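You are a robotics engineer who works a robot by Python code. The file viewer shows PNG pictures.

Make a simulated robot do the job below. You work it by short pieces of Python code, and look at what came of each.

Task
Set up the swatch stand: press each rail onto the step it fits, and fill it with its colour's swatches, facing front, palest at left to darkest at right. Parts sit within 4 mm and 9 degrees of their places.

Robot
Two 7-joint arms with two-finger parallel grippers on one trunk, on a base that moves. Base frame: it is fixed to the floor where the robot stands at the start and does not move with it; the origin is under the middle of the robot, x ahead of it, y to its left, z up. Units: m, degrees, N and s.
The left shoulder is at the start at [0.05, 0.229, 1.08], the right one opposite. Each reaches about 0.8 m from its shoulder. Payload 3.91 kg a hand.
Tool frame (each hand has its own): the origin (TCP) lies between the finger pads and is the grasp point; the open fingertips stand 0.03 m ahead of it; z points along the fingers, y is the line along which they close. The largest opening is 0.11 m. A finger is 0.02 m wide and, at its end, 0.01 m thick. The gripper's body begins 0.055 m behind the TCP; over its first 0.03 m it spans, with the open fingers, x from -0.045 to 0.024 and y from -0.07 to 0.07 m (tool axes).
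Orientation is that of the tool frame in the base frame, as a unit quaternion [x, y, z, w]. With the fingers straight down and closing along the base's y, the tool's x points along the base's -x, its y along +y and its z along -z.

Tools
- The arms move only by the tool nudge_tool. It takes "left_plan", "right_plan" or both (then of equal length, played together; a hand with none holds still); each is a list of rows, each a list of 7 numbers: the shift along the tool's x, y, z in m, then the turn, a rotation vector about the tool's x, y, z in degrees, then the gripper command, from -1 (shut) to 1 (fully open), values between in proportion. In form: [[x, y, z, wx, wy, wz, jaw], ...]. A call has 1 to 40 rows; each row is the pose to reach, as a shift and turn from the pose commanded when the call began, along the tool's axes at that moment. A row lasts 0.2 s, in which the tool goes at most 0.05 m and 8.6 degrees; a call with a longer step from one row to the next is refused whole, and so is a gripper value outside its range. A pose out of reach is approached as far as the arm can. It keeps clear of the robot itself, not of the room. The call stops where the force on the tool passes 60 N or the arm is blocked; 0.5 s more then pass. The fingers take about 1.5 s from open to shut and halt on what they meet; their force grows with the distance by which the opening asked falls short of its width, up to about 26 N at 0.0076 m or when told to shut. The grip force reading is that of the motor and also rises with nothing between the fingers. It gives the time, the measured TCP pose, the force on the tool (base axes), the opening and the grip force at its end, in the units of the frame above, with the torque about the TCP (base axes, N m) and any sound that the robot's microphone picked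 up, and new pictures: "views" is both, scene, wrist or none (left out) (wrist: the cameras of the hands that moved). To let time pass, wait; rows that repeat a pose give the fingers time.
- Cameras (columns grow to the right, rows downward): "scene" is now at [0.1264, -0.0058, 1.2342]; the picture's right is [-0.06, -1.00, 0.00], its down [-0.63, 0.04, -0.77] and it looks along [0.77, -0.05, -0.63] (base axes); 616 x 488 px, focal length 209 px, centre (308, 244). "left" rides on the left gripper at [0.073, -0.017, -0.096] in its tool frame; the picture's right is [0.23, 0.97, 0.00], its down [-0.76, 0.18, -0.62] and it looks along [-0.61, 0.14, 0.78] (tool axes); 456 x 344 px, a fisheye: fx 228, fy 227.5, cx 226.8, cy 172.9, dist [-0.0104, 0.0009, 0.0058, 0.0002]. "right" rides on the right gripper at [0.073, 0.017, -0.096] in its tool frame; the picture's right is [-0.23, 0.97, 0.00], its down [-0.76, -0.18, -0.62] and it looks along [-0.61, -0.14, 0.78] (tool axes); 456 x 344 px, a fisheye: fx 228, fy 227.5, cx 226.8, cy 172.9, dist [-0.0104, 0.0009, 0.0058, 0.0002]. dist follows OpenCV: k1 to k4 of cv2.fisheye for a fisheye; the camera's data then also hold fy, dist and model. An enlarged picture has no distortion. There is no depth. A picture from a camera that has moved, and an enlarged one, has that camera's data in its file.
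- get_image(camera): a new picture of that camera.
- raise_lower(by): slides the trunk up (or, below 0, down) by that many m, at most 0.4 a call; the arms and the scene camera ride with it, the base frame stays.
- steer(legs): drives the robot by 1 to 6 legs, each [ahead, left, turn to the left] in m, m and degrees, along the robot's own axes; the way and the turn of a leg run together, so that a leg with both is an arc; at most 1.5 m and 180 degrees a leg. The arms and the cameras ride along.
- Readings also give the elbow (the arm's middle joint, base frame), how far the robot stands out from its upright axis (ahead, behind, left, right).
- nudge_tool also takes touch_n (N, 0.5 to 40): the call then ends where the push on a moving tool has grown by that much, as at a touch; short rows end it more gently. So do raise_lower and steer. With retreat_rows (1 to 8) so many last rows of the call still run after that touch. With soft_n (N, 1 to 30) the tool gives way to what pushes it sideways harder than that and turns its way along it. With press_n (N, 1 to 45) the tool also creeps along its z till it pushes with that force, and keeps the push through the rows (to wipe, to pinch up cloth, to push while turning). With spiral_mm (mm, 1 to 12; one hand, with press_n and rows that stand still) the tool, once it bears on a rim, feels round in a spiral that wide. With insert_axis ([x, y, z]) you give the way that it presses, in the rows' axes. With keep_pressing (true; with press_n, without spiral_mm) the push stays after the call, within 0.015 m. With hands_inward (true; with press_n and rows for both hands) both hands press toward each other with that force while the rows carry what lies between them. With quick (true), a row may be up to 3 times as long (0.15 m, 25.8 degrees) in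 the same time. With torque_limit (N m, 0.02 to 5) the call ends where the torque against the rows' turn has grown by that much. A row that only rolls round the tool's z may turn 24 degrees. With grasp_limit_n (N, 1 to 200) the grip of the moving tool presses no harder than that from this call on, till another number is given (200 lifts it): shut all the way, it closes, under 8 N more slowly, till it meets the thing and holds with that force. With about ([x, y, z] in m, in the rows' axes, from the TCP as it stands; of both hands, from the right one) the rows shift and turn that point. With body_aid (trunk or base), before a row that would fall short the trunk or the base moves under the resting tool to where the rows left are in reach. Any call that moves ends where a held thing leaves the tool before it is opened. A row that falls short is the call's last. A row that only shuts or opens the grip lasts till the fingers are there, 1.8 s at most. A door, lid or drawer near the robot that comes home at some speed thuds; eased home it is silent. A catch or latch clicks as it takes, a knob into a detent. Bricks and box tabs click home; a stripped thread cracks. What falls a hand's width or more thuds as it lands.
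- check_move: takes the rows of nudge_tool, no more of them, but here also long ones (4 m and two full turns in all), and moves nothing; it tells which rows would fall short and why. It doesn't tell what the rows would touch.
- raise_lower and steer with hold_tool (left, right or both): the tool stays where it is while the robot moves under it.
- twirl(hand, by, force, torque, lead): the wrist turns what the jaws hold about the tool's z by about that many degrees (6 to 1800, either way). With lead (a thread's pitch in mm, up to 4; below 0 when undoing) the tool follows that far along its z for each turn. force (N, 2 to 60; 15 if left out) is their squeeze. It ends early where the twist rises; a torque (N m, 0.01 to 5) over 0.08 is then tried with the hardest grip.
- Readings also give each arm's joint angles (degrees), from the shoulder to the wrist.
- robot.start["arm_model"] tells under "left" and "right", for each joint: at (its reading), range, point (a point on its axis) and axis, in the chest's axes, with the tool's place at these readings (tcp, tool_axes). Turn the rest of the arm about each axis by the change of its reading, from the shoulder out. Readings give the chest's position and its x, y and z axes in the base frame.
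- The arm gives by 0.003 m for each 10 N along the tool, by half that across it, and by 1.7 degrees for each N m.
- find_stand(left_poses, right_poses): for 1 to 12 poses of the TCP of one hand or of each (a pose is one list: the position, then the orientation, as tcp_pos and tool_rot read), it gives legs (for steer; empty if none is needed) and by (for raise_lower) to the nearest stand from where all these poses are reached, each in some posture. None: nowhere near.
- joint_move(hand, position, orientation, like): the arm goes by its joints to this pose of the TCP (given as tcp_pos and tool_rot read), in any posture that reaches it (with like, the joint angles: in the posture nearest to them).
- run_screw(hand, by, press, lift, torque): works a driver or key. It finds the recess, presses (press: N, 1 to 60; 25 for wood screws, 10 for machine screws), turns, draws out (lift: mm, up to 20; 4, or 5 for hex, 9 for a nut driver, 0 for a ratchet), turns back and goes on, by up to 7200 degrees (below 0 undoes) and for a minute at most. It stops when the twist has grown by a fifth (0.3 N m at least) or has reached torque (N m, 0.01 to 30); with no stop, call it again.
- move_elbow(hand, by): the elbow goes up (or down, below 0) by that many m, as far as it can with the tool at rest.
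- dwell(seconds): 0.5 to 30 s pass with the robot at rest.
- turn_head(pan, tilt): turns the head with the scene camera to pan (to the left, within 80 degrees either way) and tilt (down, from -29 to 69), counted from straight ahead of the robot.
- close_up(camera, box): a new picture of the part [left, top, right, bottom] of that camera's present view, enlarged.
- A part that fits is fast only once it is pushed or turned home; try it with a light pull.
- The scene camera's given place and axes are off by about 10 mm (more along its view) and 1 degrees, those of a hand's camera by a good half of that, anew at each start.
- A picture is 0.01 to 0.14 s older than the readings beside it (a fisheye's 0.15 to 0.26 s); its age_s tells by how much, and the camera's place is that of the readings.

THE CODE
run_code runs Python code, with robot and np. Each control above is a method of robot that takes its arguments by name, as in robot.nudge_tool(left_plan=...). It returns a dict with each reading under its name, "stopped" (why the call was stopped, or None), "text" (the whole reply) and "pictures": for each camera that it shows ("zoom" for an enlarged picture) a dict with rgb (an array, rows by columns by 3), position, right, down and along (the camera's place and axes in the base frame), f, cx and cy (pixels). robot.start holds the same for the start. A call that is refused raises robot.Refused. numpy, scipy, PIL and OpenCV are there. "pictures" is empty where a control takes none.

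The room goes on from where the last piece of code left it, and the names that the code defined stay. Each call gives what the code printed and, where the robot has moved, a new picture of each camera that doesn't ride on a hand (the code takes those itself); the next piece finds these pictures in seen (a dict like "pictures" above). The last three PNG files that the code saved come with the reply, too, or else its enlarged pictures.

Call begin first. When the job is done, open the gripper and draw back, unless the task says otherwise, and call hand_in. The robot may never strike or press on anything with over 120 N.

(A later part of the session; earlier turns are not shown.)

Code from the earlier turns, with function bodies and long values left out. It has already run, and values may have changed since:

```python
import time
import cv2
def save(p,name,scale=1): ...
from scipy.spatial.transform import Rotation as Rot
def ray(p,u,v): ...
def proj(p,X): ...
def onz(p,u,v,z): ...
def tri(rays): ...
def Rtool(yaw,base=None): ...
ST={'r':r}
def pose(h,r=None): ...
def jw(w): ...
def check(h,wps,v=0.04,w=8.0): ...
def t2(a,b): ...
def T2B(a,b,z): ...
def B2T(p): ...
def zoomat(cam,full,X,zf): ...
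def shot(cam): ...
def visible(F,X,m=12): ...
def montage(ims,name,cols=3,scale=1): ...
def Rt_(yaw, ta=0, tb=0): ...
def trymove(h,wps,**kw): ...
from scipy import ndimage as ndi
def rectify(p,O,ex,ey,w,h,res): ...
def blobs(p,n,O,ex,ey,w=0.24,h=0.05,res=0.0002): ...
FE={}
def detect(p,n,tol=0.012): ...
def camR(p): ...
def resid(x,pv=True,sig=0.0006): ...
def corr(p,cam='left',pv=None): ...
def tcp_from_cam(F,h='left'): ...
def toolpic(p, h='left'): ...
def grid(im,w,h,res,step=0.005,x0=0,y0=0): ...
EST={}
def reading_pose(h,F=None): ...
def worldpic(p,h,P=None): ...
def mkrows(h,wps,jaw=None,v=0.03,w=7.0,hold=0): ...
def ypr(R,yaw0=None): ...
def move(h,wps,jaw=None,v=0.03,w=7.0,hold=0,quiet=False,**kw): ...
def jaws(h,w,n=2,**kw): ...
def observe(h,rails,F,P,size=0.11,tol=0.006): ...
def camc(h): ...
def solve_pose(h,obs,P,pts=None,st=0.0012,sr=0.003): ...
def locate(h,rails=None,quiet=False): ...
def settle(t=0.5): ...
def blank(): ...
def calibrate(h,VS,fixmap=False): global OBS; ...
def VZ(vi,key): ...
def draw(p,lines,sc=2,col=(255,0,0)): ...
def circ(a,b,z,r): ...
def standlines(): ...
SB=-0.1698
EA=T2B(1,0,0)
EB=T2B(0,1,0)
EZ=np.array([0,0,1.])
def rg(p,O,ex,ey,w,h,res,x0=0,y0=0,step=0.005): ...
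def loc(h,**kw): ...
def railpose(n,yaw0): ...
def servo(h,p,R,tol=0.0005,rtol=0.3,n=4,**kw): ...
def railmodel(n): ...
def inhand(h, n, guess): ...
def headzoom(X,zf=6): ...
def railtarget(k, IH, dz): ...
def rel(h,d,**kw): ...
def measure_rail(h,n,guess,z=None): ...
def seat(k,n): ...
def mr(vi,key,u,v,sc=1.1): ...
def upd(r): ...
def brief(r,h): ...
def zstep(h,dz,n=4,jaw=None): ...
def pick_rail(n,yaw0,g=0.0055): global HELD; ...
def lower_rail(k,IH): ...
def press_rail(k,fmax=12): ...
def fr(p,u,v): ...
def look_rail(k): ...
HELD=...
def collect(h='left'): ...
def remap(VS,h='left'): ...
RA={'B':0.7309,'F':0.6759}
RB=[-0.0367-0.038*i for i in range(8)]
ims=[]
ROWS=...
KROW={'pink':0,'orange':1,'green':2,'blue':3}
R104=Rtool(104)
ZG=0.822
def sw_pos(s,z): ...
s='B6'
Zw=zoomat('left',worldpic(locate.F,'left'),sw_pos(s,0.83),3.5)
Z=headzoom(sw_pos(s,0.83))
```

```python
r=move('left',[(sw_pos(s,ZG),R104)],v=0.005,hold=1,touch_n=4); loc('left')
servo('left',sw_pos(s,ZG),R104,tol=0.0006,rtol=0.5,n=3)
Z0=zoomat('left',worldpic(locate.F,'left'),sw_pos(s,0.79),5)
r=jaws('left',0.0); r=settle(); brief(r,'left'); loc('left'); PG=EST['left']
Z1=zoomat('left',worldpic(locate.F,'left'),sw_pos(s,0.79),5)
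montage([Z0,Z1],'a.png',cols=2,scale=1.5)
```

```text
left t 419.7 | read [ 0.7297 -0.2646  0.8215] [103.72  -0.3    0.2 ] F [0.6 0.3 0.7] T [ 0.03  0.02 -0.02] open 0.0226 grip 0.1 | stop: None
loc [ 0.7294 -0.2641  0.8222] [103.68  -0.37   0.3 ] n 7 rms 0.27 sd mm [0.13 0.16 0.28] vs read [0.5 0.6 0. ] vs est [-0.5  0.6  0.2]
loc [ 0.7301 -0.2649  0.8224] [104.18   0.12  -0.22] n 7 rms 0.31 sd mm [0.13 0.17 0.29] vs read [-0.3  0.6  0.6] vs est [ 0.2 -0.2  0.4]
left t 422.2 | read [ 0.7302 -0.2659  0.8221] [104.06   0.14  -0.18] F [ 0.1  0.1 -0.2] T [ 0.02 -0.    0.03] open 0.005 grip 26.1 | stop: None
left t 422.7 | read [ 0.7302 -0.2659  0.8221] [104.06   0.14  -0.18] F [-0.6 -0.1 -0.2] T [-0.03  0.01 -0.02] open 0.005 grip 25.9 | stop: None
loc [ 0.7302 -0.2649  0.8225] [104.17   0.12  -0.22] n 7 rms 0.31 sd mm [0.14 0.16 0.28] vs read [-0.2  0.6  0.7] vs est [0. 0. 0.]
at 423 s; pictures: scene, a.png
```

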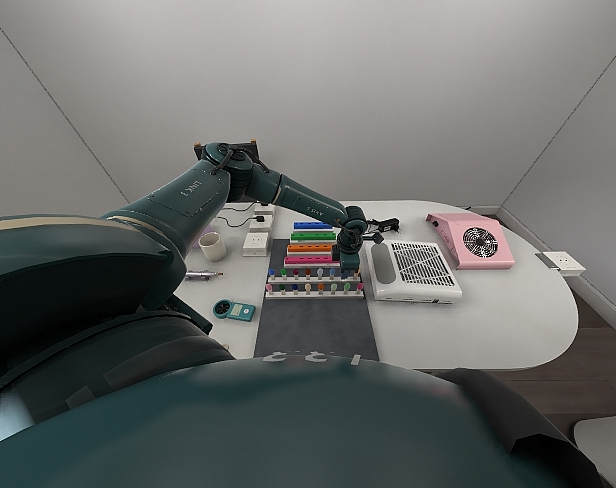

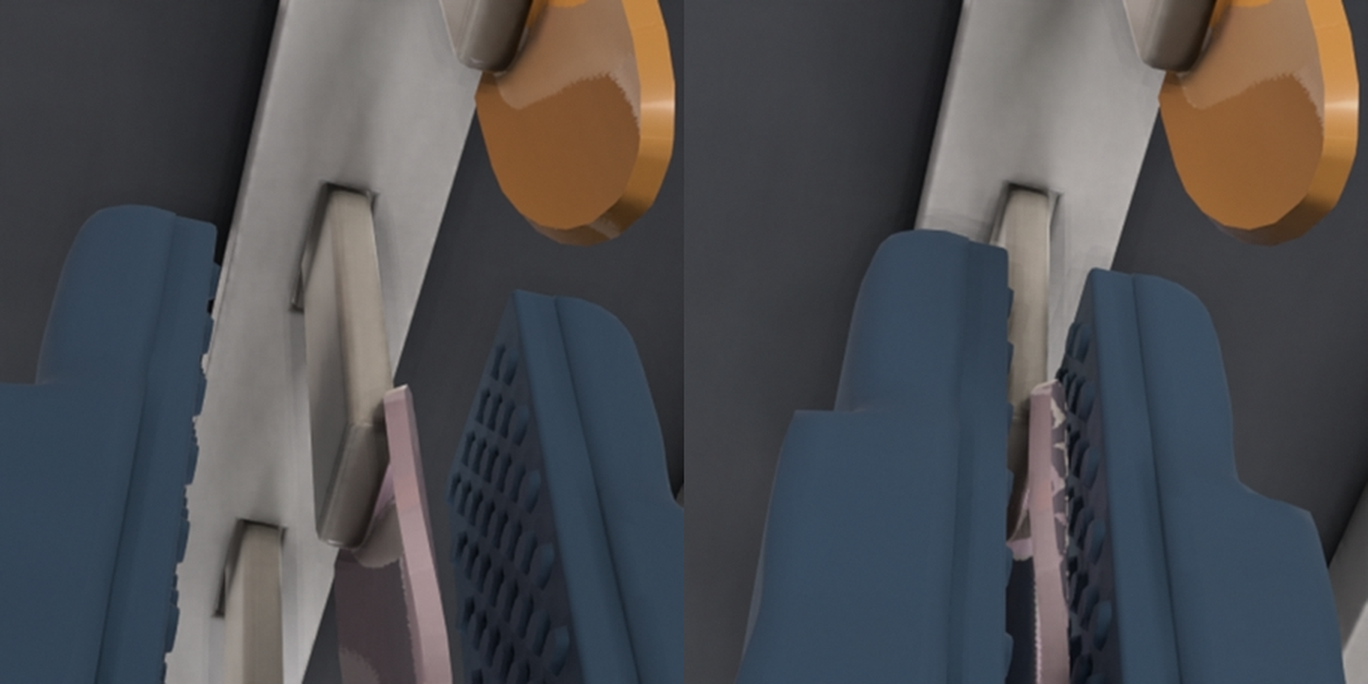

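```python
p,R=EST['left']
r=move('left',[(p+[0,0,0.018],R)],v=0.002,hold=1,touch_n=5)
if not r['stopped']:
    r=move('left',[(sw_pos(s,0.92),R104)],v=0.015,quiet=True)
    r=move('left',[(T2B(0.768,-0.20,0.92),R104),(T2B(0.768,-0.16,0.87),R104)],v=0.015,hold=1,quiet=True); loc('left')
    p,R=EST['left']
    ZS=zoomat('left',worldpic(locate.F,'left'),p+R.apply([0,0,0.048]),6); Z=headzoom(p+[0,0,-0.05])
    Tp=toolpic(ZS,'left')
    i1=rg(Tp,np.array([0.006,0,0.05]),np.array([0,1.,0]),np.array([0,0,1.]),0.02,0.045,0.00007,y0=0.05,step=0.002)
    montage([Z,ZS,i1],'a.png',cols=3,scale=1)
```

```text
left t 425.4 | read [ 0.7297 -0.2661  0.8418] [104.06   0.14  -0.18] F [0.3 0.8 0.2] T [-0.01 -0.01  0.02] open 0.005 grip 25.9 | stop: None
loc [ 0.7682 -0.1585  0.8697] [104.12  -0.21   0.23] n 32 rms 0.5 sd mm [0.07 0.09 0.1 ] vs read [-1.2  1.  -0.1] vs est [ 0.2  1.5 -0.3]
at 430 s; pictures: scene, a.png
```

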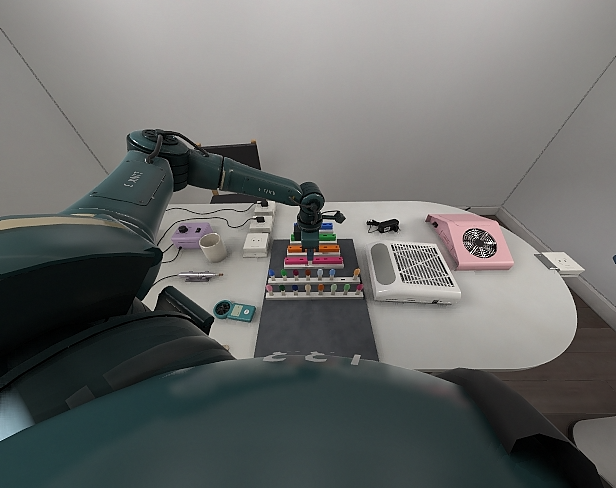

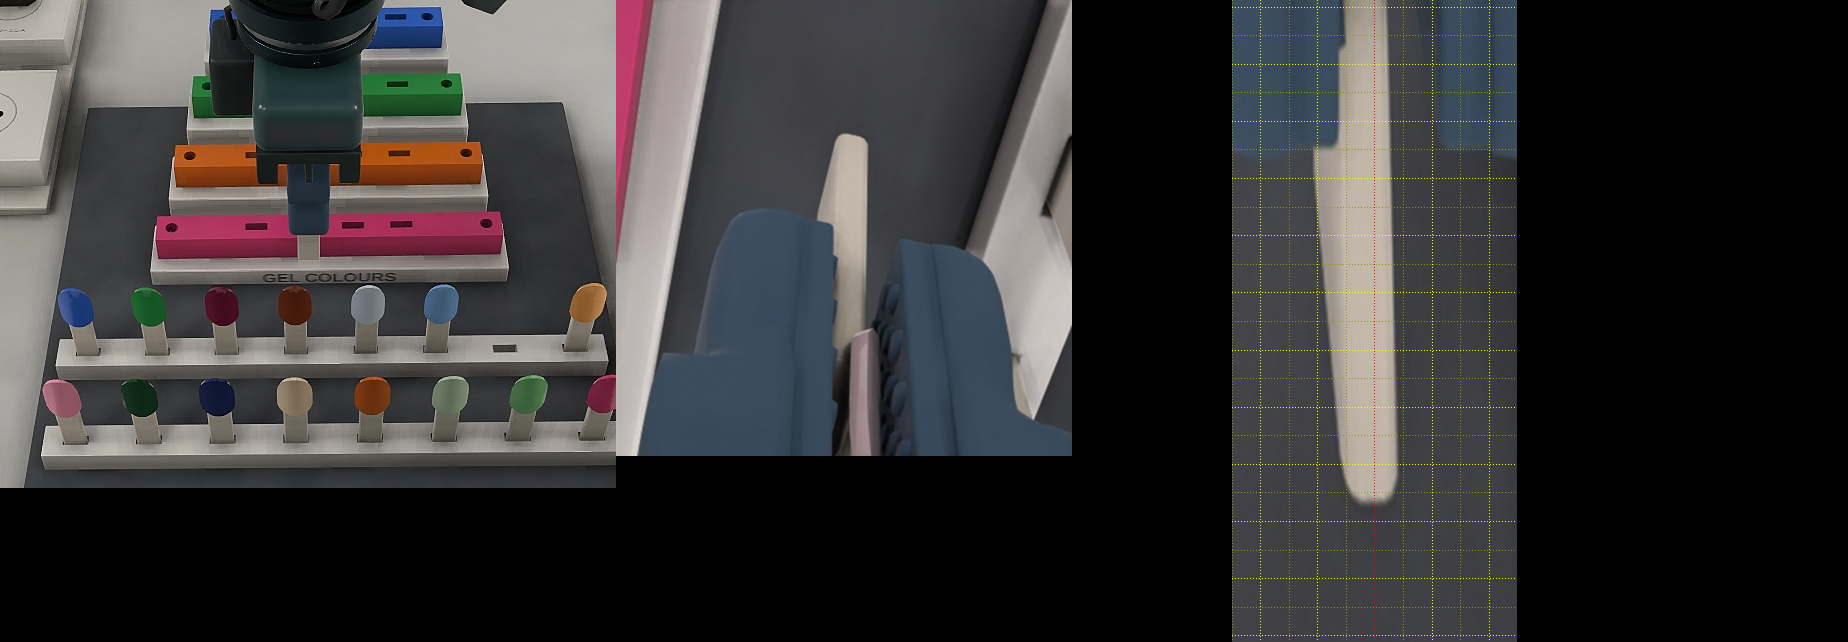

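```python
def stem_measure(h='left',zexp=0.0625,F=None,show=False):
    F=F or shot(h); P0=(np.zeros(3),Rot.identity()); Z=zoomat(h,toolpic(F,h),np.array([0,0,0.048]),6); Tp=toolpic(Z,h)
    res=0.00005; w,hh=0.016,0.044; z0=0.052
    im,P=rectify(Tp,np.array([0.006,0,z0]),np.array([0,1.,0]),np.array([0,0,1.]),w,hh,res)
    ys=P[0,:,1]; zs=P[:,0,2]; g=im.astype(float).min(2)
    ref=np.median(g[(zs>0.040)&(zs<0.055)][:,np.abs(ys+0.0004)<0.0008]); bg=np.median(g[(zs>0.04)&(zs<0.07)][:,(ys>0.004)])
    m=g>(ref+bg)/2; lab,k=ndi.label(m); m=lab==lab[np.argmin(abs(zs-0.047)),np.argmin(abs(ys+0.0004))]
    rows=np.where(m.any(1))[0]; zt=zs[rows.max()]
    sel=[i for i in rows if 0.036<zs[i]<zt-0.004]
    er=np.array([ys[np.where(m[i])[0].max()]+res/2 for i in sel]); pf=np.polyfit(zs[sel]-zt,er,1)
    it=np.argmin(abs(zs-(zt-0.0008))); yc=ys[m[it]].mean()
    # x offset of the tip, from known length
    c=camc(h); lam=(zexp-c[2])/(zt-c[2]); xn=c[0]+lam*(0.006-c[0]); yt=c[1]+lam*(pf[1]-0.0019-c[1])
    out=dict(tip=np.array([xn-0.006,yt,zexp]),tilt=np.degrees(pf[0]),zt=zt,yc=yc,im=im,Z=Z,contrast=(ref,bg))
    print('stem tip mm',np.round(out['tip']*1e3,2),'zt',round(zt*1e3,2),'yc',round(yc*1e3,2),'tilt',round(out['tilt'],2),'lv',ref,bg)
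    return out
SM=stem_measure(zexp=PG[0][2]-0.760)
def slotpos(n,j): return FE[n][1+j]
def slotR(n):
    d=FE[n][0]-FE[n][5]; return Rtool(np.degrees(np.arctan2(d[1],d[0])))
def swtarget(n,j,SM,dz):
    R=slotR(n)*Rot.from_euler('x',SM['tilt']*0.7,degrees=True)
    return slotpos(n,j)+[0,0,dz]-R.apply(SM['tip']),R
def tiperr(n,j,SM):
    p,R=EST['left']; return B2T(p+R.apply(SM['tip'])-slotpos(n,j))
n,j='pink',0
p,R=swtarget(n,j,SM,0.015); print(ypr(R),B2T(R.apply([0,np.radians(SM['tilt']),1])))
move('left',[(p,R)],v=0.01,hold=1,quiet=True); loc('left'); print(tiperr(n,j,SM)*1e3)
for dz in (0.006,0.003,0.002):
    p,R=swtarget(n,j,SM,dz); R=EST['left'][1]; p=slotpos(n,j)+[0,0,dz]-R.apply(SM['tip'])
    move('left',[(p,R)],v=0.003,hold=1,quiet=True); loc('left'); print(tiperr(n,j,SM)*1e3)
def look_sw(n,j,name='a.png'):
    Zw=zoomat('left',worldpic(locate.F,'left'),slotpos(n,j)+[0,0,0.006],6); Z=headzoom(slotpos(n,j)+[0,0,0.01])
    c=Z['rgb'][244-114:244+114,308-114:308+114]
    montage([cv2.resize(c,(456,456),interpolation=cv2.INTER_CUBIC),Zw],name,cols=2,scale=1.2)
look_sw(n,j)
```

```text
stem tip mm [ 0.05 -0.33 62.45] zt 62.57 yc -0.22 tilt 1.19 lv 175.0 64.0
[104.3462   0.835    0.005 ] [-0.0062 -0.     -1.0002]
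loc [ 0.8041 -0.1291  0.8664] [104.09   1.04  -0.11] n 20 rms 0.49 sd mm [0.06 0.09 0.08] vs read [0.5 0.9 0.3] vs est [ 0.6 -1.2 -1. ]
[ 0.8024 -1.3111 13.9696]
loc [ 0.803  -0.1279  0.8588] [104.1    0.96  -0.11] n 16 rms 0.37 sd mm [0.05 0.09 0.09] vs read [-0.1  0.  -0.1] vs est [-0.3 -0.1  0.4]
[-0.3812 -0.1131  6.3969]
loc [ 0.803  -0.129   0.8559] [104.08   1.04  -0.13] n 16 rms 0.54 sd mm [0.05 0.09 0.09] vs read [0.1 0.3 0. ] vs est [-0.4 -1.2  0.5]
[-0.2673 -1.265   3.4617]
loc [ 0.804  -0.1275  0.8544] [104.12   0.99  -0.08] n 15 rms 0.46 sd mm [0.05 0.09 0.09] vs read [ 0.7 -0.1  0.1] vs est [ 0.7  0.2 -0. ]
[0.6433 0.2444 1.968 ]
at 436 s; pictures: scene, a.png
```

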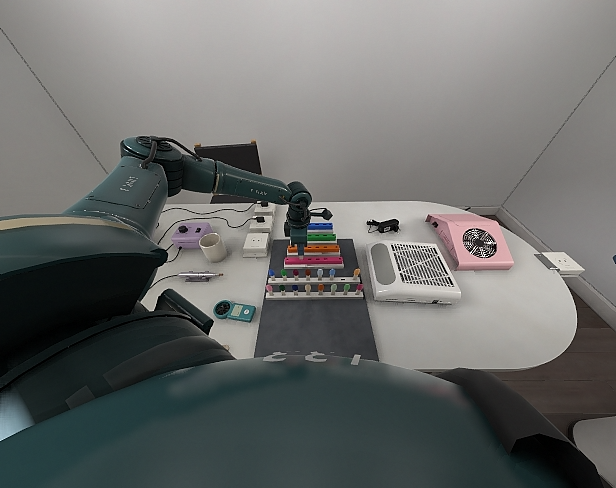

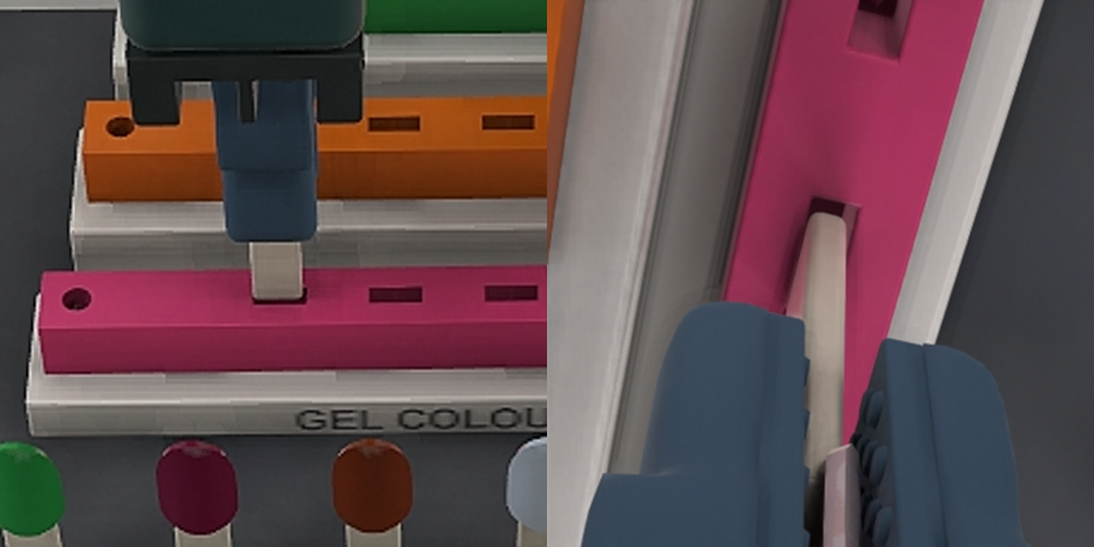

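```python
def tipmove(n,j,SM,dz,gain=1.0,off=(0,0),**kw):
    p,R=EST['left']; e=p+R.apply(SM['tip'])-slotpos(n,j)-T2B(off[0],off[1],0)
    q=p-np.array([e[0]*gain,e[1]*gain,e[2]-dz]); return move('left',[(q,R)],**kw)
r=tipmove(n,j,SM,0.0012,gain=0.7,v=0.002,hold=1,quiet=True); loc('left'); print(tiperr(n,j,SM)*1e3)
r=tipmove(n,j,SM,-0.004,gain=0.5,v=0.001,hold=2,touch_n=2.5); loc('left'); print(tiperr(n,j,SM)*1e3); brief(ST['r'],'left')
look_sw(n,j)
```

```text
loc [ 0.803  -0.1281  0.8534] [104.1   1.   -0.1] n 15 rms 0.45 sd mm [0.05 0.09 0.09] vs read [ 0.6  0.9 -0. ] vs est [-0.5 -0.4 -0.2]
[-0.2996 -0.314   0.9597]
left t 438.6 | read [ 0.8041 -0.1267  0.8488] [104.06   0.95  -0.28] F [ 0.2 -0.4  0.2] T [-0.04 -0.    0.02] open 0.005 grip 25.3 | stop: None
loc [ 0.8033 -0.1275  0.8491] [104.1    1.    -0.15] n 15 rms 0.56 sd mm [0.05 0.08 0.09] vs read [-0.4  0.   0.5] vs est [0.1 0.4 0.6]
[-0.0755  0.2352 -3.3603]
left t 439.1 | read [ 0.8041 -0.1267  0.8488] [104.06   0.95  -0.28] F [ 0.2 -0.4  0.4] T [-0.05  0.   -0.01] open 0.005 grip 26.5 | stop: None
at 439 s; pictures: scene, a.png
```

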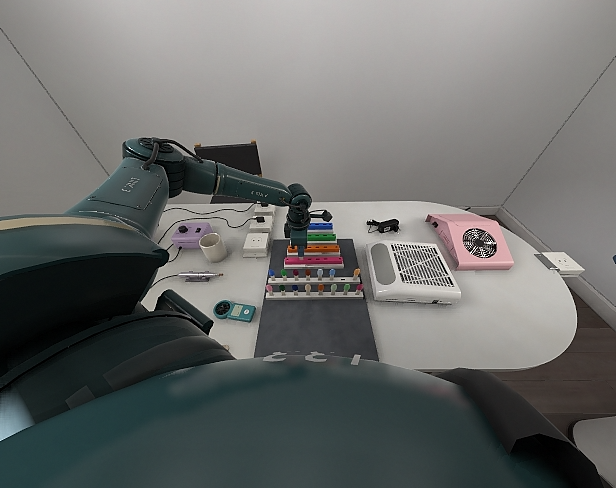

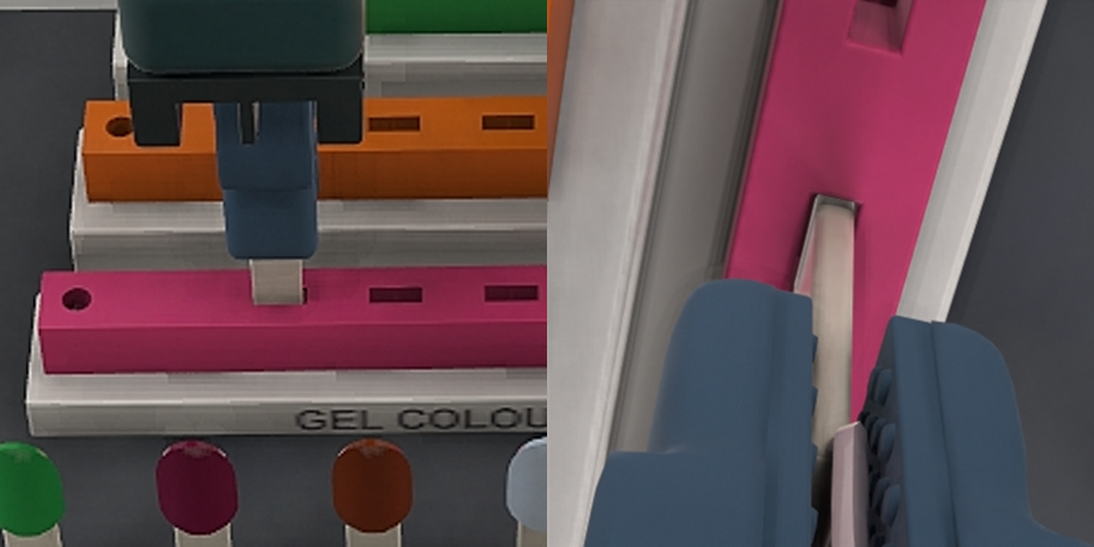

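```python
r=tipmove(n,j,SM,-0.009,gain=0.5,v=0.001,hold=2,touch_n=5); loc('left'); print(tiperr(n,j,SM)*1e3)
tot=0
for i in range(12):
    r=zstep('left',0.001,n=3); tot+=0.001; brief(r,'left')
    if r['left_mean force'][2]>6: break
loc('left'); print(tiperr(n,j,SM)*1e3)
look_sw(n,j)
```

```text
left t 440.9 | read [ 0.8037 -0.1278  0.8449] [104.06   0.97  -0.12] F [-0.3  0.2  0. ] T [0.01 0.02 0.  ] open 0.005 grip 26.3 | stop: None
loc [ 0.8033 -0.1275  0.8438] [104.07   0.97  -0.12] n 15 rms 0.55 sd mm [0.04 0.07 0.08] vs read [-0.2  0.2 -0.5] vs est [0.  0.1 0.4]
[-0.0581  0.2184 -8.6163]
left t 442.3 | read [ 0.8036 -0.1274  0.842 ] [104.06   0.97  -0.12] F [ 0.5 -0.1  0. ] T [-0.02  0.01  0.01] open 0.005 grip 25.5 | stop: None
left t 443.2 | read [ 0.8036 -0.128   0.8415] [104.06   0.97  -0.12] F [ 0.1 -0.3 -0.2] T [-0.02  0.03  0.01] open 0.005 grip 25.7 | stop: None
left t 444.1 | read [ 0.8033 -0.1276  0.8415] [104.06   0.97  -0.12] F [ 0.1 -0.3  0.3] T [ 0.01 -0.03  0.  ] open 0.005 grip 26.0 | stop: None
left t 445.0 | read [ 0.8033 -0.1276  0.8415] [104.06   0.97  -0.12] F [-0.2 -0.1  0.2] T [ 0.   -0.02  0.04] open 0.005 grip 26.4 | stop: None
left t 445.9 | read [ 0.8033 -0.1276  0.8414] [104.06   0.97  -0.12] F [0.3 0.6 2.2] T [-0.02  0.01 -0.02] open 0.005 grip 26.5 | stop: None
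left t 446.8 | read [ 0.8029 -0.1277  0.8413] [104.22   1.29  -0.16] F [0.8 0.9 6.4] T [ 0.05 -0.06  0.  ] open 0.005 grip 26.8 | stop: None
loc [ 0.803  -0.1276  0.8402] [104.15   1.21  -0.09] n 15 rms 0.57 sd mm [0.04 0.07 0.08] vs read [ 0.2 -0.2 -0.6] vs est [-0.4 -0.1 -3.6]
[ -0.1519   0.1364 -12.1652]
at 447 s; pictures: scene, a.png
```

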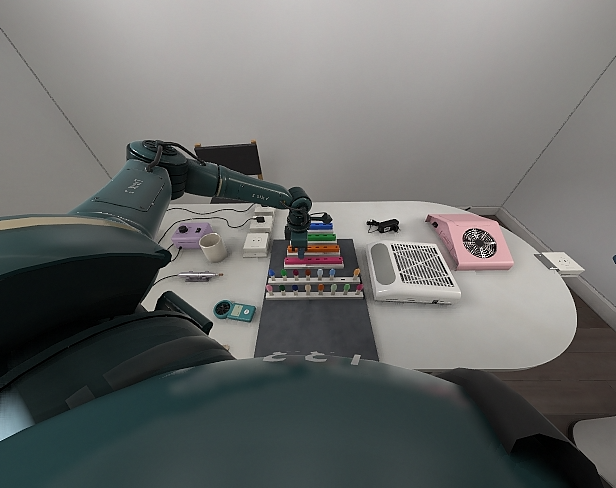

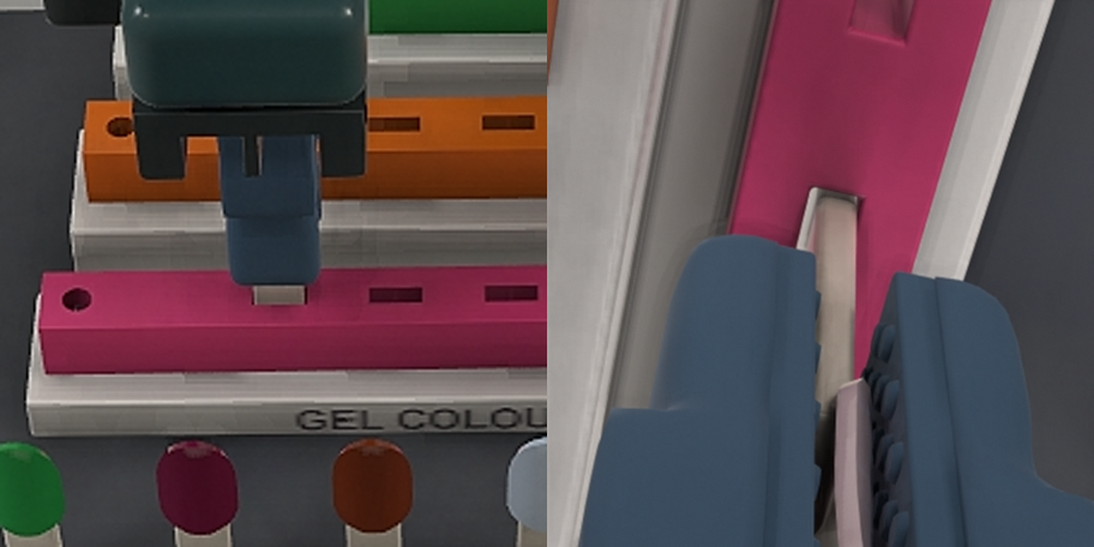

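```python
tot=0
for i in range(5):
    r=zstep('left',0.001,n=3); tot+=0.001; brief(r,'left')
    if r['left_mean force'][2]>11.5: break
loc('left'); print(tiperr(n,j,SM)*1e3)
r=zstep('left',-(tot+0.0022),n=3); brief(r,'left'); loc('left')
jaws('left',0.020,quiet=True); settle()
p,R=EST['left']; move('left',[(p+[0,0,0.06],R)],v=0.006,touch_n=4,hold=1); loc('left')
Zw=zoomat('left',worldpic(locate.F,'left'),slotpos(n,j)+[0,0,0.03],4); Z=headzoom(slotpos(n,j)+[0,0,0.03]); montage([Z,Zw],'a.png',cols=2)
```

```text
left t 448.2 | read [ 0.8032 -0.1277  0.8413] [104.22   1.11  -0.3 ] F [-0.3 -0.1  7.7] T [ 0.01  0.01 -0.01] open 0.005 grip 25.9 | stop: None
left t 449.1 | read [ 0.8034 -0.128   0.8413] [104.22   1.13  -0.14] F [-0.4  1.8 10.6] T [0.1  0.08 0.03] open 0.005 grip 26.2 | stop: None
left t 450.0 | read [ 0.8035 -0.128   0.8413] [104.22   1.11  -0.3 ] F [-1.5  1.3 11.9] T [ 0.07  0.08 -0.03] open 0.005 grip 26.0 | stop: None
loc [ 0.8036 -0.1279  0.8401] [104.09   1.09  -0.19] n 15 rms 0.59 sd mm [0.04 0.07 0.08] vs read [ 0.1  0.2 -0.6] vs est [ 0.7 -0.2 -0.1]
[  0.3761  -0.1869 -12.2639]
left t 452.4 | read [ 0.8034 -0.1275  0.8414] [104.13   1.09  -0.46] F [ 0.1 -1.2  2.1] T [-0.08 -0.01  0.01] open 0.005 grip 25.9 | stop: None
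loc [ 0.8034 -0.1273  0.8402] [104.07   1.04  -0.31] n 15 rms 0.57 sd mm [0.04 0.07 0.08] vs read [-0.2  0.2 -0.2] vs est [-0.2  0.6  0.1]
left t 457.1 | read [ 0.803  -0.1276  0.9007] [104.13   1.09  -0.46] F [-0.7  0.6 -0.2] T [ 0.01 -0.   -0.01] open 0.0201 grip 0.0 | stop: None
loc [ 0.8031 -0.1278  0.8993] [104.1   1.1  -0.3] n 26 rms 0.32 sd mm [0.09 0.12 0.08] vs read [-0.5  0.7 -0.5] vs est [-0.3 -0.5 -0.9]
at 458 s; pictures: scene, a.png
```

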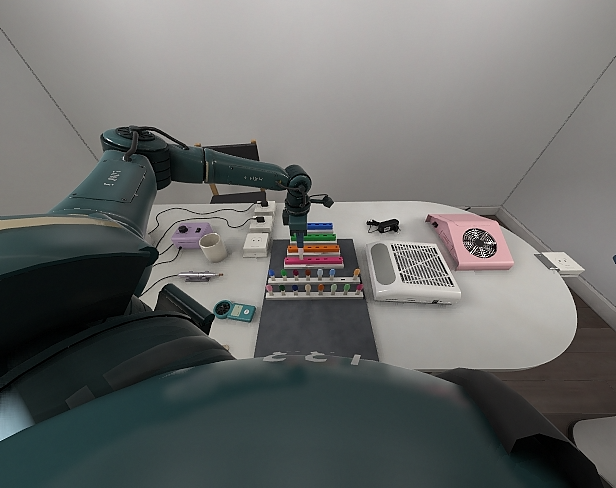

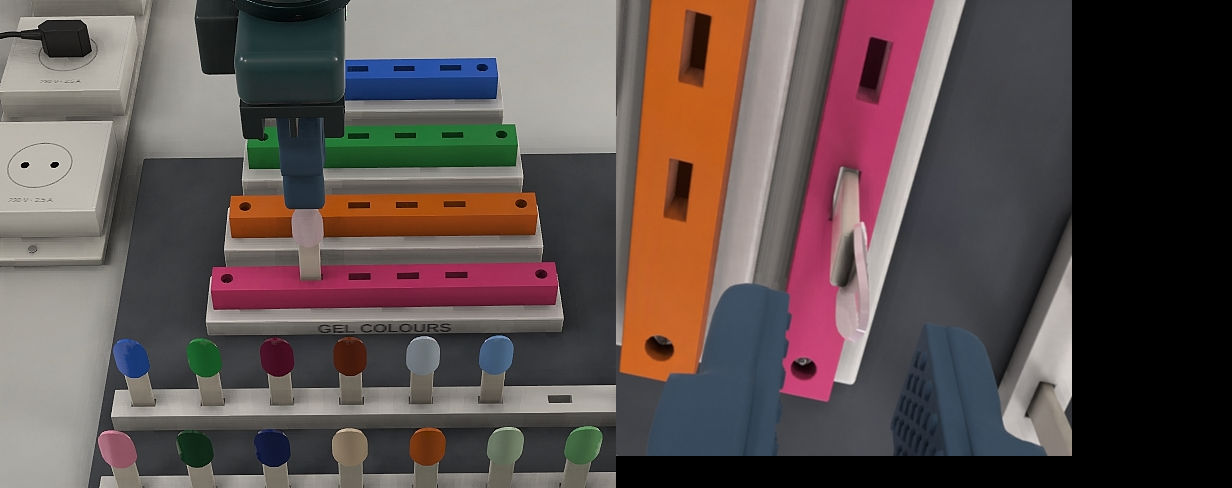

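```python
USED={('pink',1)}
def locate(h,rails=None,quiet=False):
    F=shot(h); P=reading_pose(h,F); rails=rails or [n for n in FE if n not in HELD]
    obs,pics=observe(h,rails,F,P,tol=0.004); locate.F=F; locate.pics=pics
    obs=[o for o in obs if (o[0],o[1]) not in USED]
    old=EST.get(h); Q=P; rms=0; sd=np.ones(6)*0.0005
    if len(obs)>=1:
        for it in range(4):
            Q,rms,sd=solve_pose(h,obs,P,st=0.0006,sr=0.0015); c=camc(h)
            e=[np.linalg.norm(np.cross(Q[1].inv().apply(FE[n][j]-Q[0])-c,d)) for n,j,d in obs]
            if max(e)<0.0004 or len(obs)<=2: break
            obs.pop(int(np.argmax(e)))
    EST[h]=Q; locate.n=len(obs); locate.sd=sd
    if not quiet or np.linalg.norm(Q[0]-P[0])>0.0025: print('loc',B2T(Q[0]),np.round(ypr(Q[1]),2),'n',len(obs),'rms',round(rms,2),'sd',np.round(sd[3:]*1e3,2),'vs read',np.round(B2T(Q[0]-P[0])*1e3,1))
    return Q
def tops():
    ks=[KROW[n] for n,j in USED]; return 0.856+0.022*max(ks) if ks else 0.84
def pick_sw(s):
    global SM,PG
    h='left'; p,R=EST[h]; zs=max(tops()+0.045,0.90,p[2])
    q=B2T(p)
    move(h,[([p[0],p[1],zs],None),(T2B(min(q[0],0.76),q[1],zs),R104),(sw_pos(s,0.90),R104),(sw_pos(s,0.878),R104,0.012)],v=0.03,jaw=jw(0.022),hold=1,quiet=True); loc(h,quiet=True)
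    r=move(h,[(sw_pos(s,ZG+0.004),R104)],v=0.006,hold=1,touch_n=3.5,quiet=True)
    if r['stopped']: raise RuntimeError('touch on way down')
    loc(h,quiet=True)
    for i in range(3):
        p,R=EST[h]; e=p-sw_pos(s,ZG)
        if i and np.abs(e).max()<0.0007: break
        move(h,[(p-e*(1 if i==0 else 0.7),R)],v=0.003,hold=1,quiet=True); loc(h,quiet=True)
    jaws(h,0.0,quiet=True); r=settle(); PG=EST[h]
    f=B2T(np.array(r['left_mean force'] if 'left_mean force' in r else r['left_force']))
    print(s,'grip at',B2T(PG[0]),'n',locate.n,'open',r['left_opening'],'F',np.round(f,1))
    if not 0.0035<r['left_opening']<0.0075: raise RuntimeError('odd opening')
    p,R=EST[h]; d=np.zeros(3)
    if np.hypot(f[0],f[1])>1.5: d=T2B(f[0],f[1],0)*0.00015
    r=move(h,[(p+d+[0,0,0.016],R)],v=0.002,hold=0,touch_n=6,quiet=True)
    if r['stopped']: raise RuntimeError('force on lifting')
    b=float(np.clip(RB[int(s[1])],-0.28,-0.12))
    move(h,[(sw_pos(s,0.922),R104,0.015),(T2B(0.772,b,0.922),R104)],v=0.02,hold=1,quiet=True); settle()
    SM=stem_measure(zexp=PG[0][2]-0.760)
    if np.abs(SM['tip'][:2]).max()>0.002 or abs(SM['tilt'])>3.5: raise RuntimeError('odd stem')
def tipsd(): return locate.sd
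def place_sw(n,j):
    h='left'; k=KROW[n]; zt=0.856+0.022*k+0.012-slotpos(n,j)[2]
    p,R=swtarget(n,j,SM,zt); q=B2T(p); p0=B2T(EST[h][0])
    move(h,[(T2B(p0[0],p0[1],max(q[2],p0[2])),None),(T2B(p0[0],q[1],q[2]),R),(p,R)],v=0.02,hold=1,quiet=True); loc(h,quiet=True)
    r=move(h,[(swtarget(n,j,SM,0.012)[0],R)],v=0.008,hold=1,quiet=True,touch_n=3.5)
    if r['stopped']: raise RuntimeError('touch on way down to slot')
    loc(h,quiet=True)
    tipmove(n,j,SM,0.004,gain=1.0,v=0.003,hold=1,quiet=True); loc(h,quiet=True)
    insert_sw(n,j)
def insert_sw(n,j):
    h='left'
    for att in range(5):
        for i in range(5):
            tipmove(n,j,SM,0.0016,gain=0.7,v=0.002,hold=1,quiet=True); loc(h,quiet=True); e=tiperr(n,j,SM)
            if np.abs(e[:2]).max()<0.00045 and e[2]>0: break
        print(' hover',i,np.round(e*1e3,2),'n',locate.n,end=' ')
        r=tipmove(n,j,SM,-0.004,gain=0.5,v=0.001,hold=2,touch_n=2.5,quiet=True); loc(h,quiet=True); e=tiperr(n,j,SM)
        fz=ST['r']['left_force'][2]
        print('-> in',np.round(e*1e3,2),'F',np.round(B2T(np.array(ST['r']['left_force'])),1))
        if e[2]<-0.002: break
    else: raise RuntimeError('not in')
    r=tipmove(n,j,SM,-0.0105,gain=0.5,v=0.001,hold=1,touch_n=6,quiet=True); loc(h,quiet=True); e=tiperr(n,j,SM)
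    tot=0
    for i in range(9):
        r=zstep(h,0.001,n=3); tot+=0.001
        if r['left_mean force'][2]>3.5: break
    f=B2T(np.array(r['left_mean force'])); loc(h,quiet=True); e=tiperr(n,j,SM); print(' seated',np.round(e*1e3,2),'F',np.round(f,1))
    if not (-0.0135<e[2]<-0.011 and f[2]>3): raise RuntimeError('depth odd')
    zstep(h,-0.001,n=1)
    release_sw(n,j)
def release_sw(n,j):
    h='left'; USED.add((n,j+1))
    jaws(h,0.019,quiet=True); settle()
    p,R=EST[h]; r=move(h,[(p+[0,0,0.02],R,0.005),(p+[0,0,0.062],R)],v=0.01,touch_n=4,quiet=True)
    if r['stopped']: raise RuntimeError('touch on retreat')
def look_after(n,j,name='a.png'):
    loc('left',quiet=True)
    Zw=zoomat('left',worldpic(locate.F,'left'),slotpos(n,j)+[0,0,0.03],3.5); Z=headzoom(T2B(0.80,SB,0.82),4.5); montage([Z,Zw],name,cols=2)
t=time.time()
pick_sw('F0'); montage([SM['Z'],SM['im'][::2,::2]],'b.png',cols=2)
place_sw('pink',1); look_after('pink',1); print(time.time()-t)
```

```text
F0 grip at [ 0.6751 -0.0364  0.8227] n 0 open 0.0051 F [ 0.2  0.1 -0. ]
stem tip mm [ 1.19 -0.26 62.67] zt 65.68 yc 0.03 tilt 1.39 lv 143.0 49.0
 hover 0 [0.4  0.13 1.38] n 34 left t 481.5 | read [ 0.8039 -0.1547  0.8545] [104.38   0.97  -0.12] F [ 0.4 -0.6  0.4] T [-0.06  0.01 -0.04] open 0.0051 grip 26.2 | stop: stopped in row 3 (left hand): the force on the tool changed by as much as was asked; the commanded pose now lies on the row's line, as far along as the tool got
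-> in [0.41 0.14 1.4 ] F [ 0.4 -0.2  1.3]
 hover 2 [-0.31  0.06  1.36] n 34 -> in [-0.28 -0.79 -3.8 ] F [ 0.   0.6 -0.1]
 seated [ -0.43  -0.06 -11.51] F [0.6 0.3 5.3]
174.9299373626709
at 499 s; pictures: scene, b.png, a.png
```

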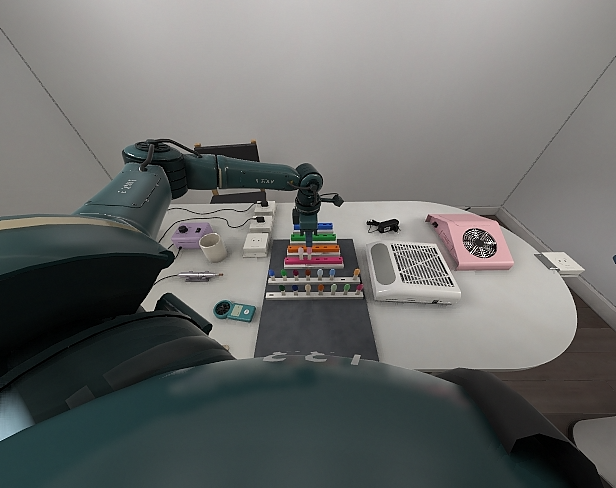

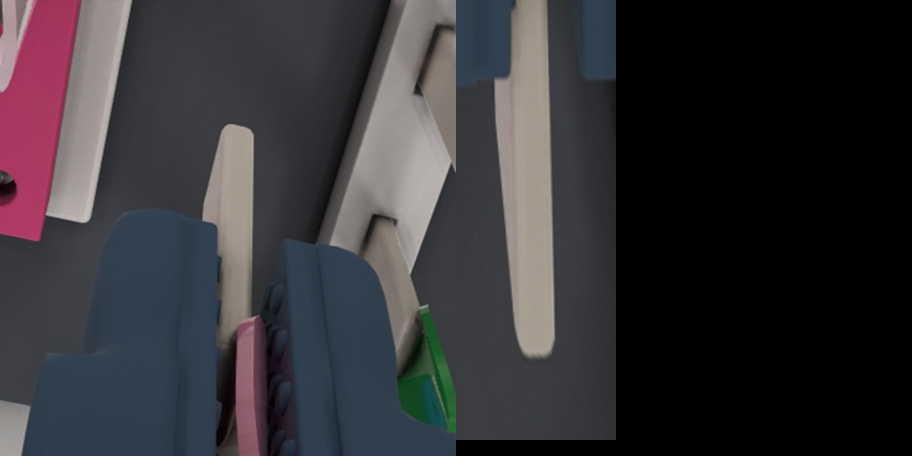

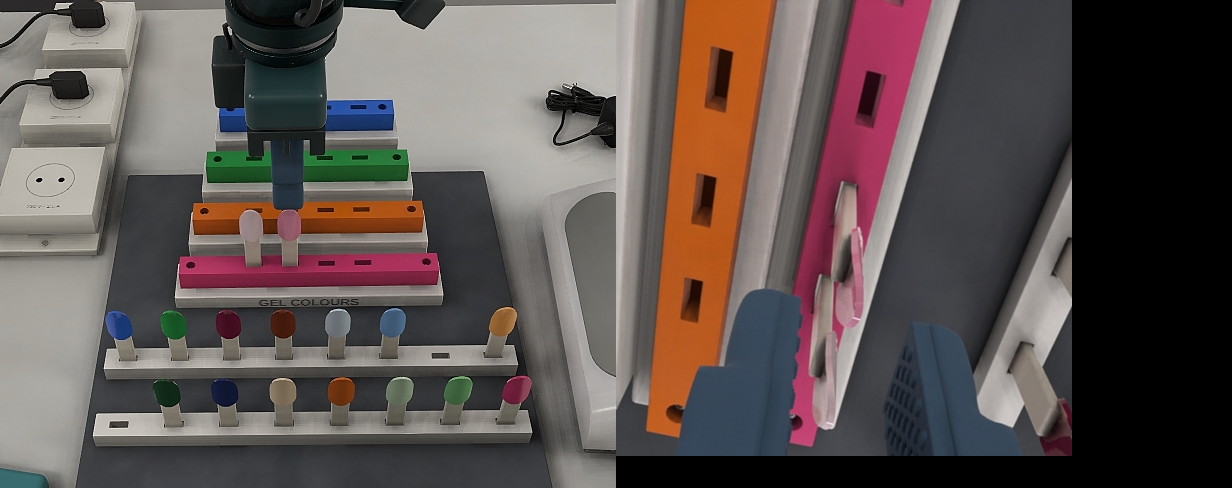

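```python
def do(n,j):
    pick_sw(ROWS[n][j]); place_sw(n,j); look_after(n,j)
do('pink',2)
```

```text
F7 grip at [ 0.6751 -0.3025  0.8217] n 3 open 0.0049 F [ 0.5 -0.2 -0. ]
stem tip mm [ 0.58 -0.32 61.74] zt 63.18 yc -0.17 tilt 1.37 lv 167.0 54.0
 hover 2 [ 0.4  -0.08  1.78] n 27 -> in [-0.13  0.11 -4.58] F [ 0.3 -0.2  0.3]
 seated [ -0.07  -0.15 -11.97] F [-0.4  0.5  4.4]
at 539 s; pictures: scene, a.png
```

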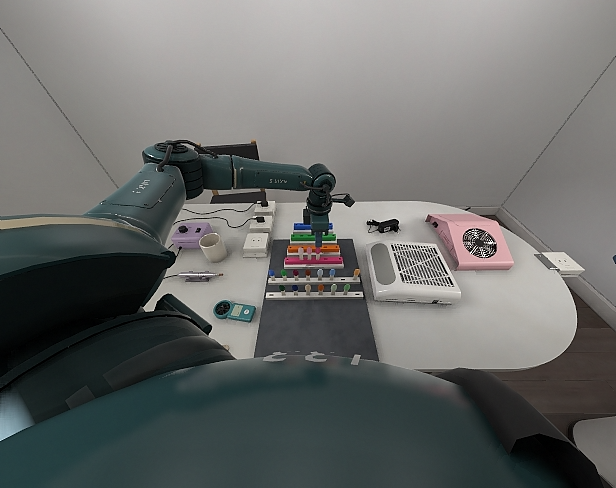

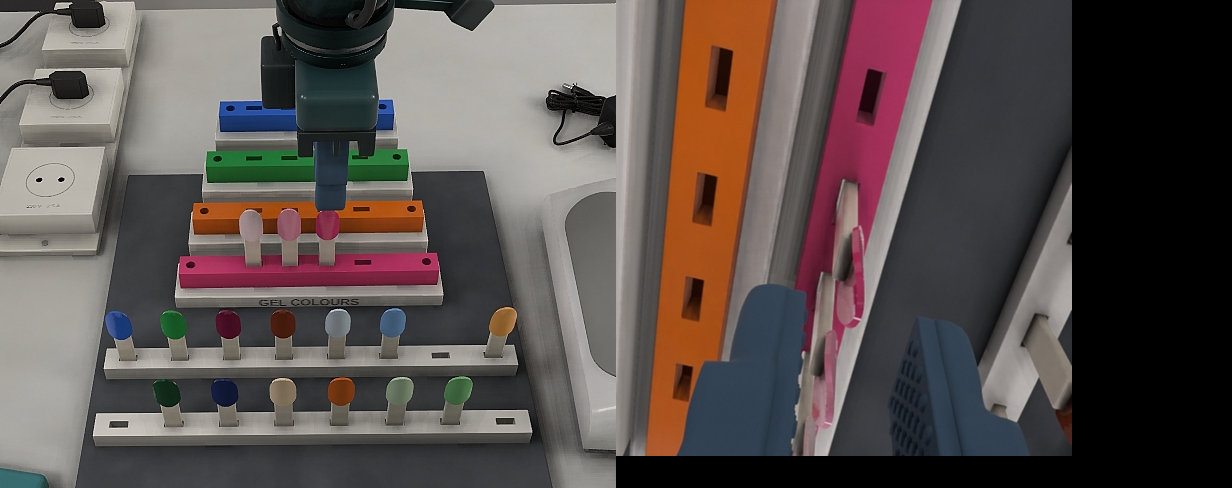

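```python
do('pink',3)
```

```text
B2 grip at [ 0.7304 -0.1132  0.8221] n 3 open 0.005 F [-0.1 -0.1 -0.5]
stem tip mm [ 0.29 -0.35 62.15] zt 62.88 yc -0.25 tilt 1.37 lv 142.0 50.0
 hover 0 [0.15 0.26 1.81] n 21 -> in [ 0.    0.08 -3.07] F [ 0.4 -0.9  0.1]
 seated [ -0.09  -0.15 -12.01] F [-0.3  1.2  4.1]
at 575 s; pictures: scene, a.png
```

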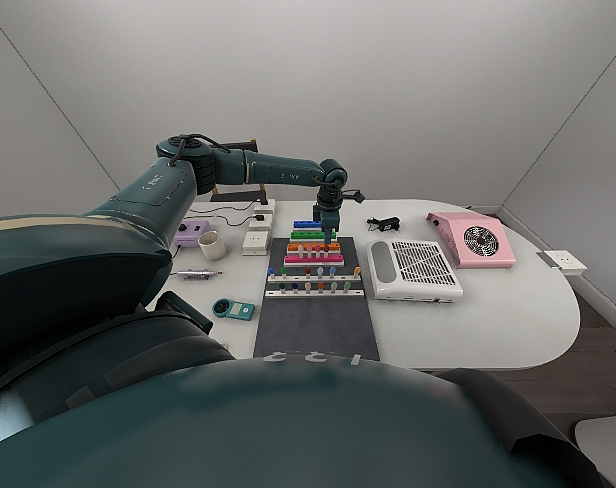

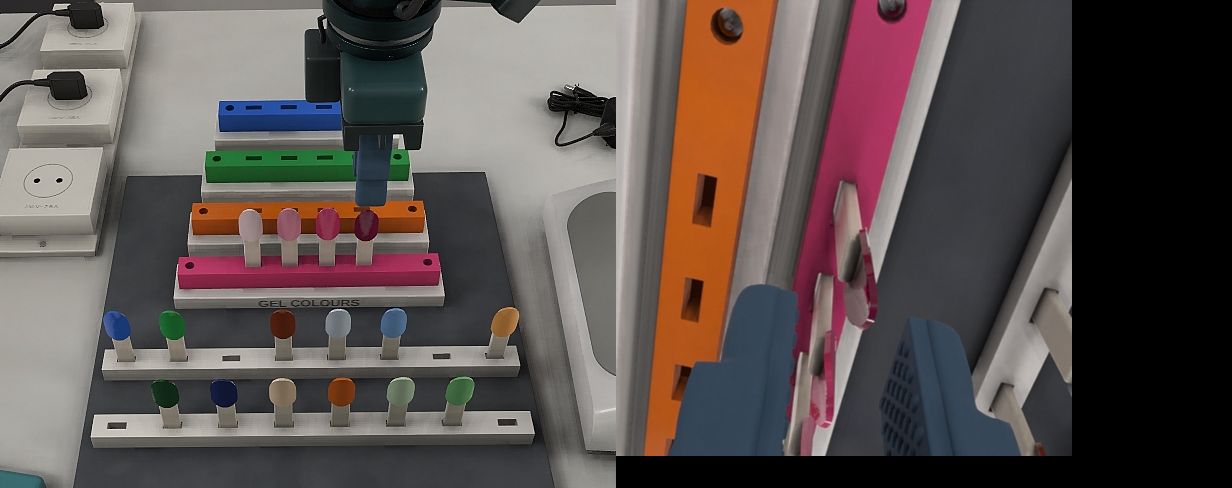

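```python
do('orange',0); print(ST['r']['chest position'],ST['r']['robot x, y, heading'])
```

```text
F3 grip at [ 0.675  -0.1513  0.822 ] n 1 open 0.0051 F [-0.1 -0.1  0.2]
stem tip mm [ 0.28 -0.23 62.03] zt 62.72 yc -0.15 tilt 1.45 lv 150.0 61.0
 hover 4 [-0.42 -0.07  2.42] n 15 -> in [ 0.3  -0.02 -3.56] F [ 0.3 -0.1 -0.4]
 seated [ -0.19  -0.23 -12.6 ] F [0.1 0.2 4.4]
[0.2517, -0.0913, 1.1887] [0.2512, -0.0926, -18.1]
at 616 s; pictures: scene, a.png
```

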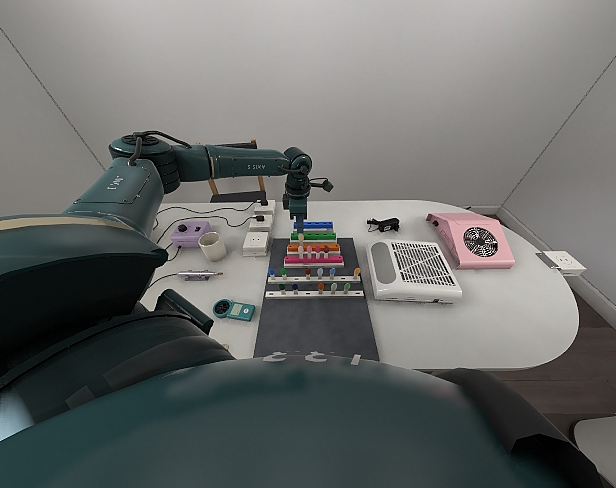

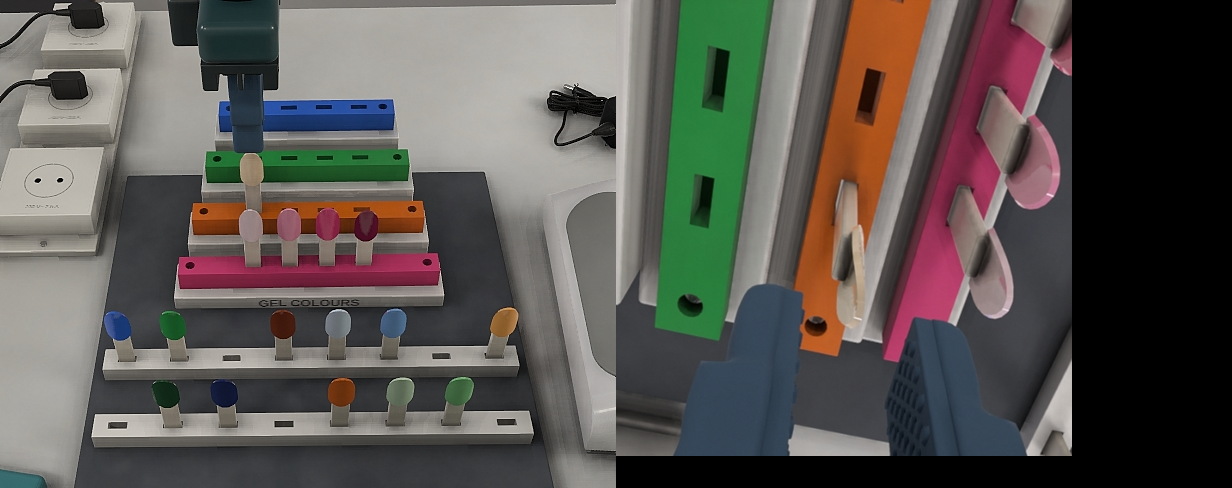

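```python
do('orange',1)
```

```text
B7 grip at [ 0.7295 -0.3033  0.8217] n 2 open 0.0053 F [ 1.5 -0.1  0.1]
stem tip mm [-0.16 -0.38 61.67] zt 61.28 yc -0.37 tilt 1.32 lv 171.0 59.0
 hover 2 [-0.4   0.11  1.32] n 26 -> in [ 0.38  0.01 -3.27] F [ 1.1 -0.1  0.7]
 seated [ -0.01  -0.42 -11.92] F [-0.2  0.7  4.4]
at 655 s; pictures: scene, a.png
```

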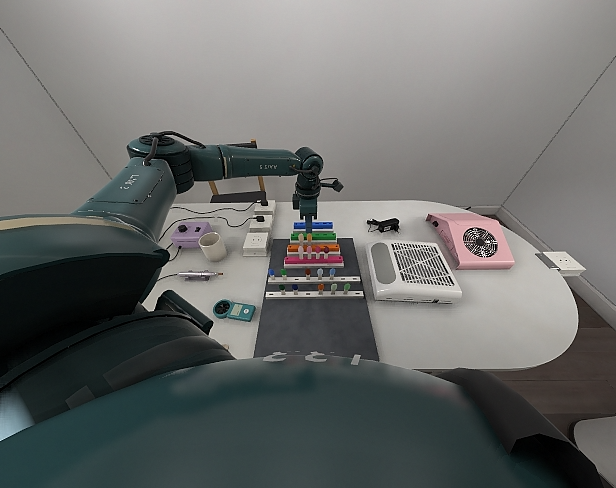

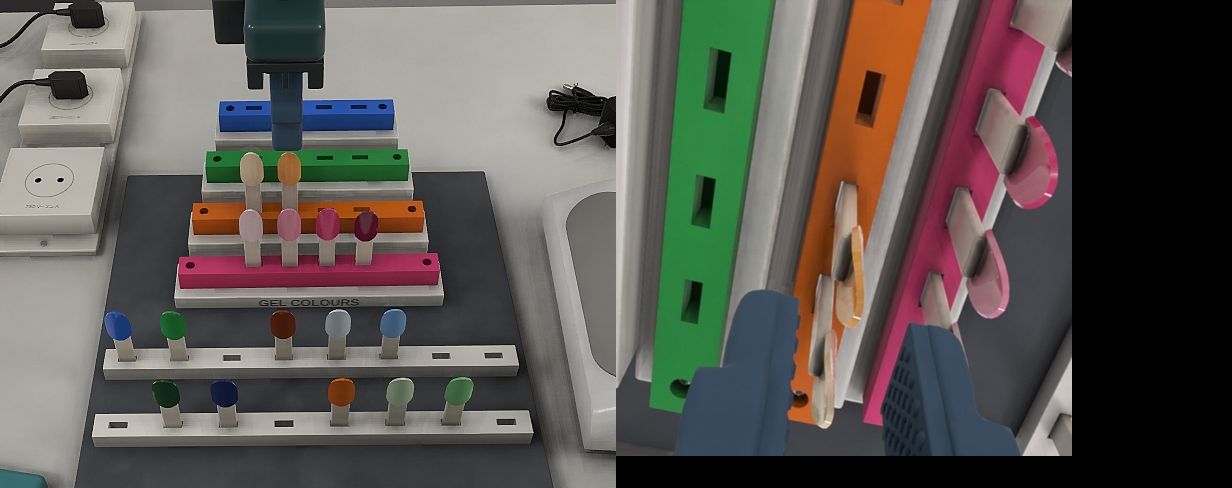

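```python
do('orange',2)
```

```text
F4 grip at [ 0.6752 -0.1892  0.8217] n 1 open 0.005 F [ 0.3 -0.3  0.2]
stem tip mm [ 1.14 -0.27 61.69] zt 64.57 yc 0.0 tilt 1.41 lv 143.0 46.0
 hover 1 [-0.37  0.17  1.49] n 21 -> in [-0.17  0.1  -3.84] F [ 0.6  0.  -0.2]
 seated [  0.21  -0.04 -11.94] F [-0.4  0.4  4.2]
at 693 s; pictures: scene, a.png
```

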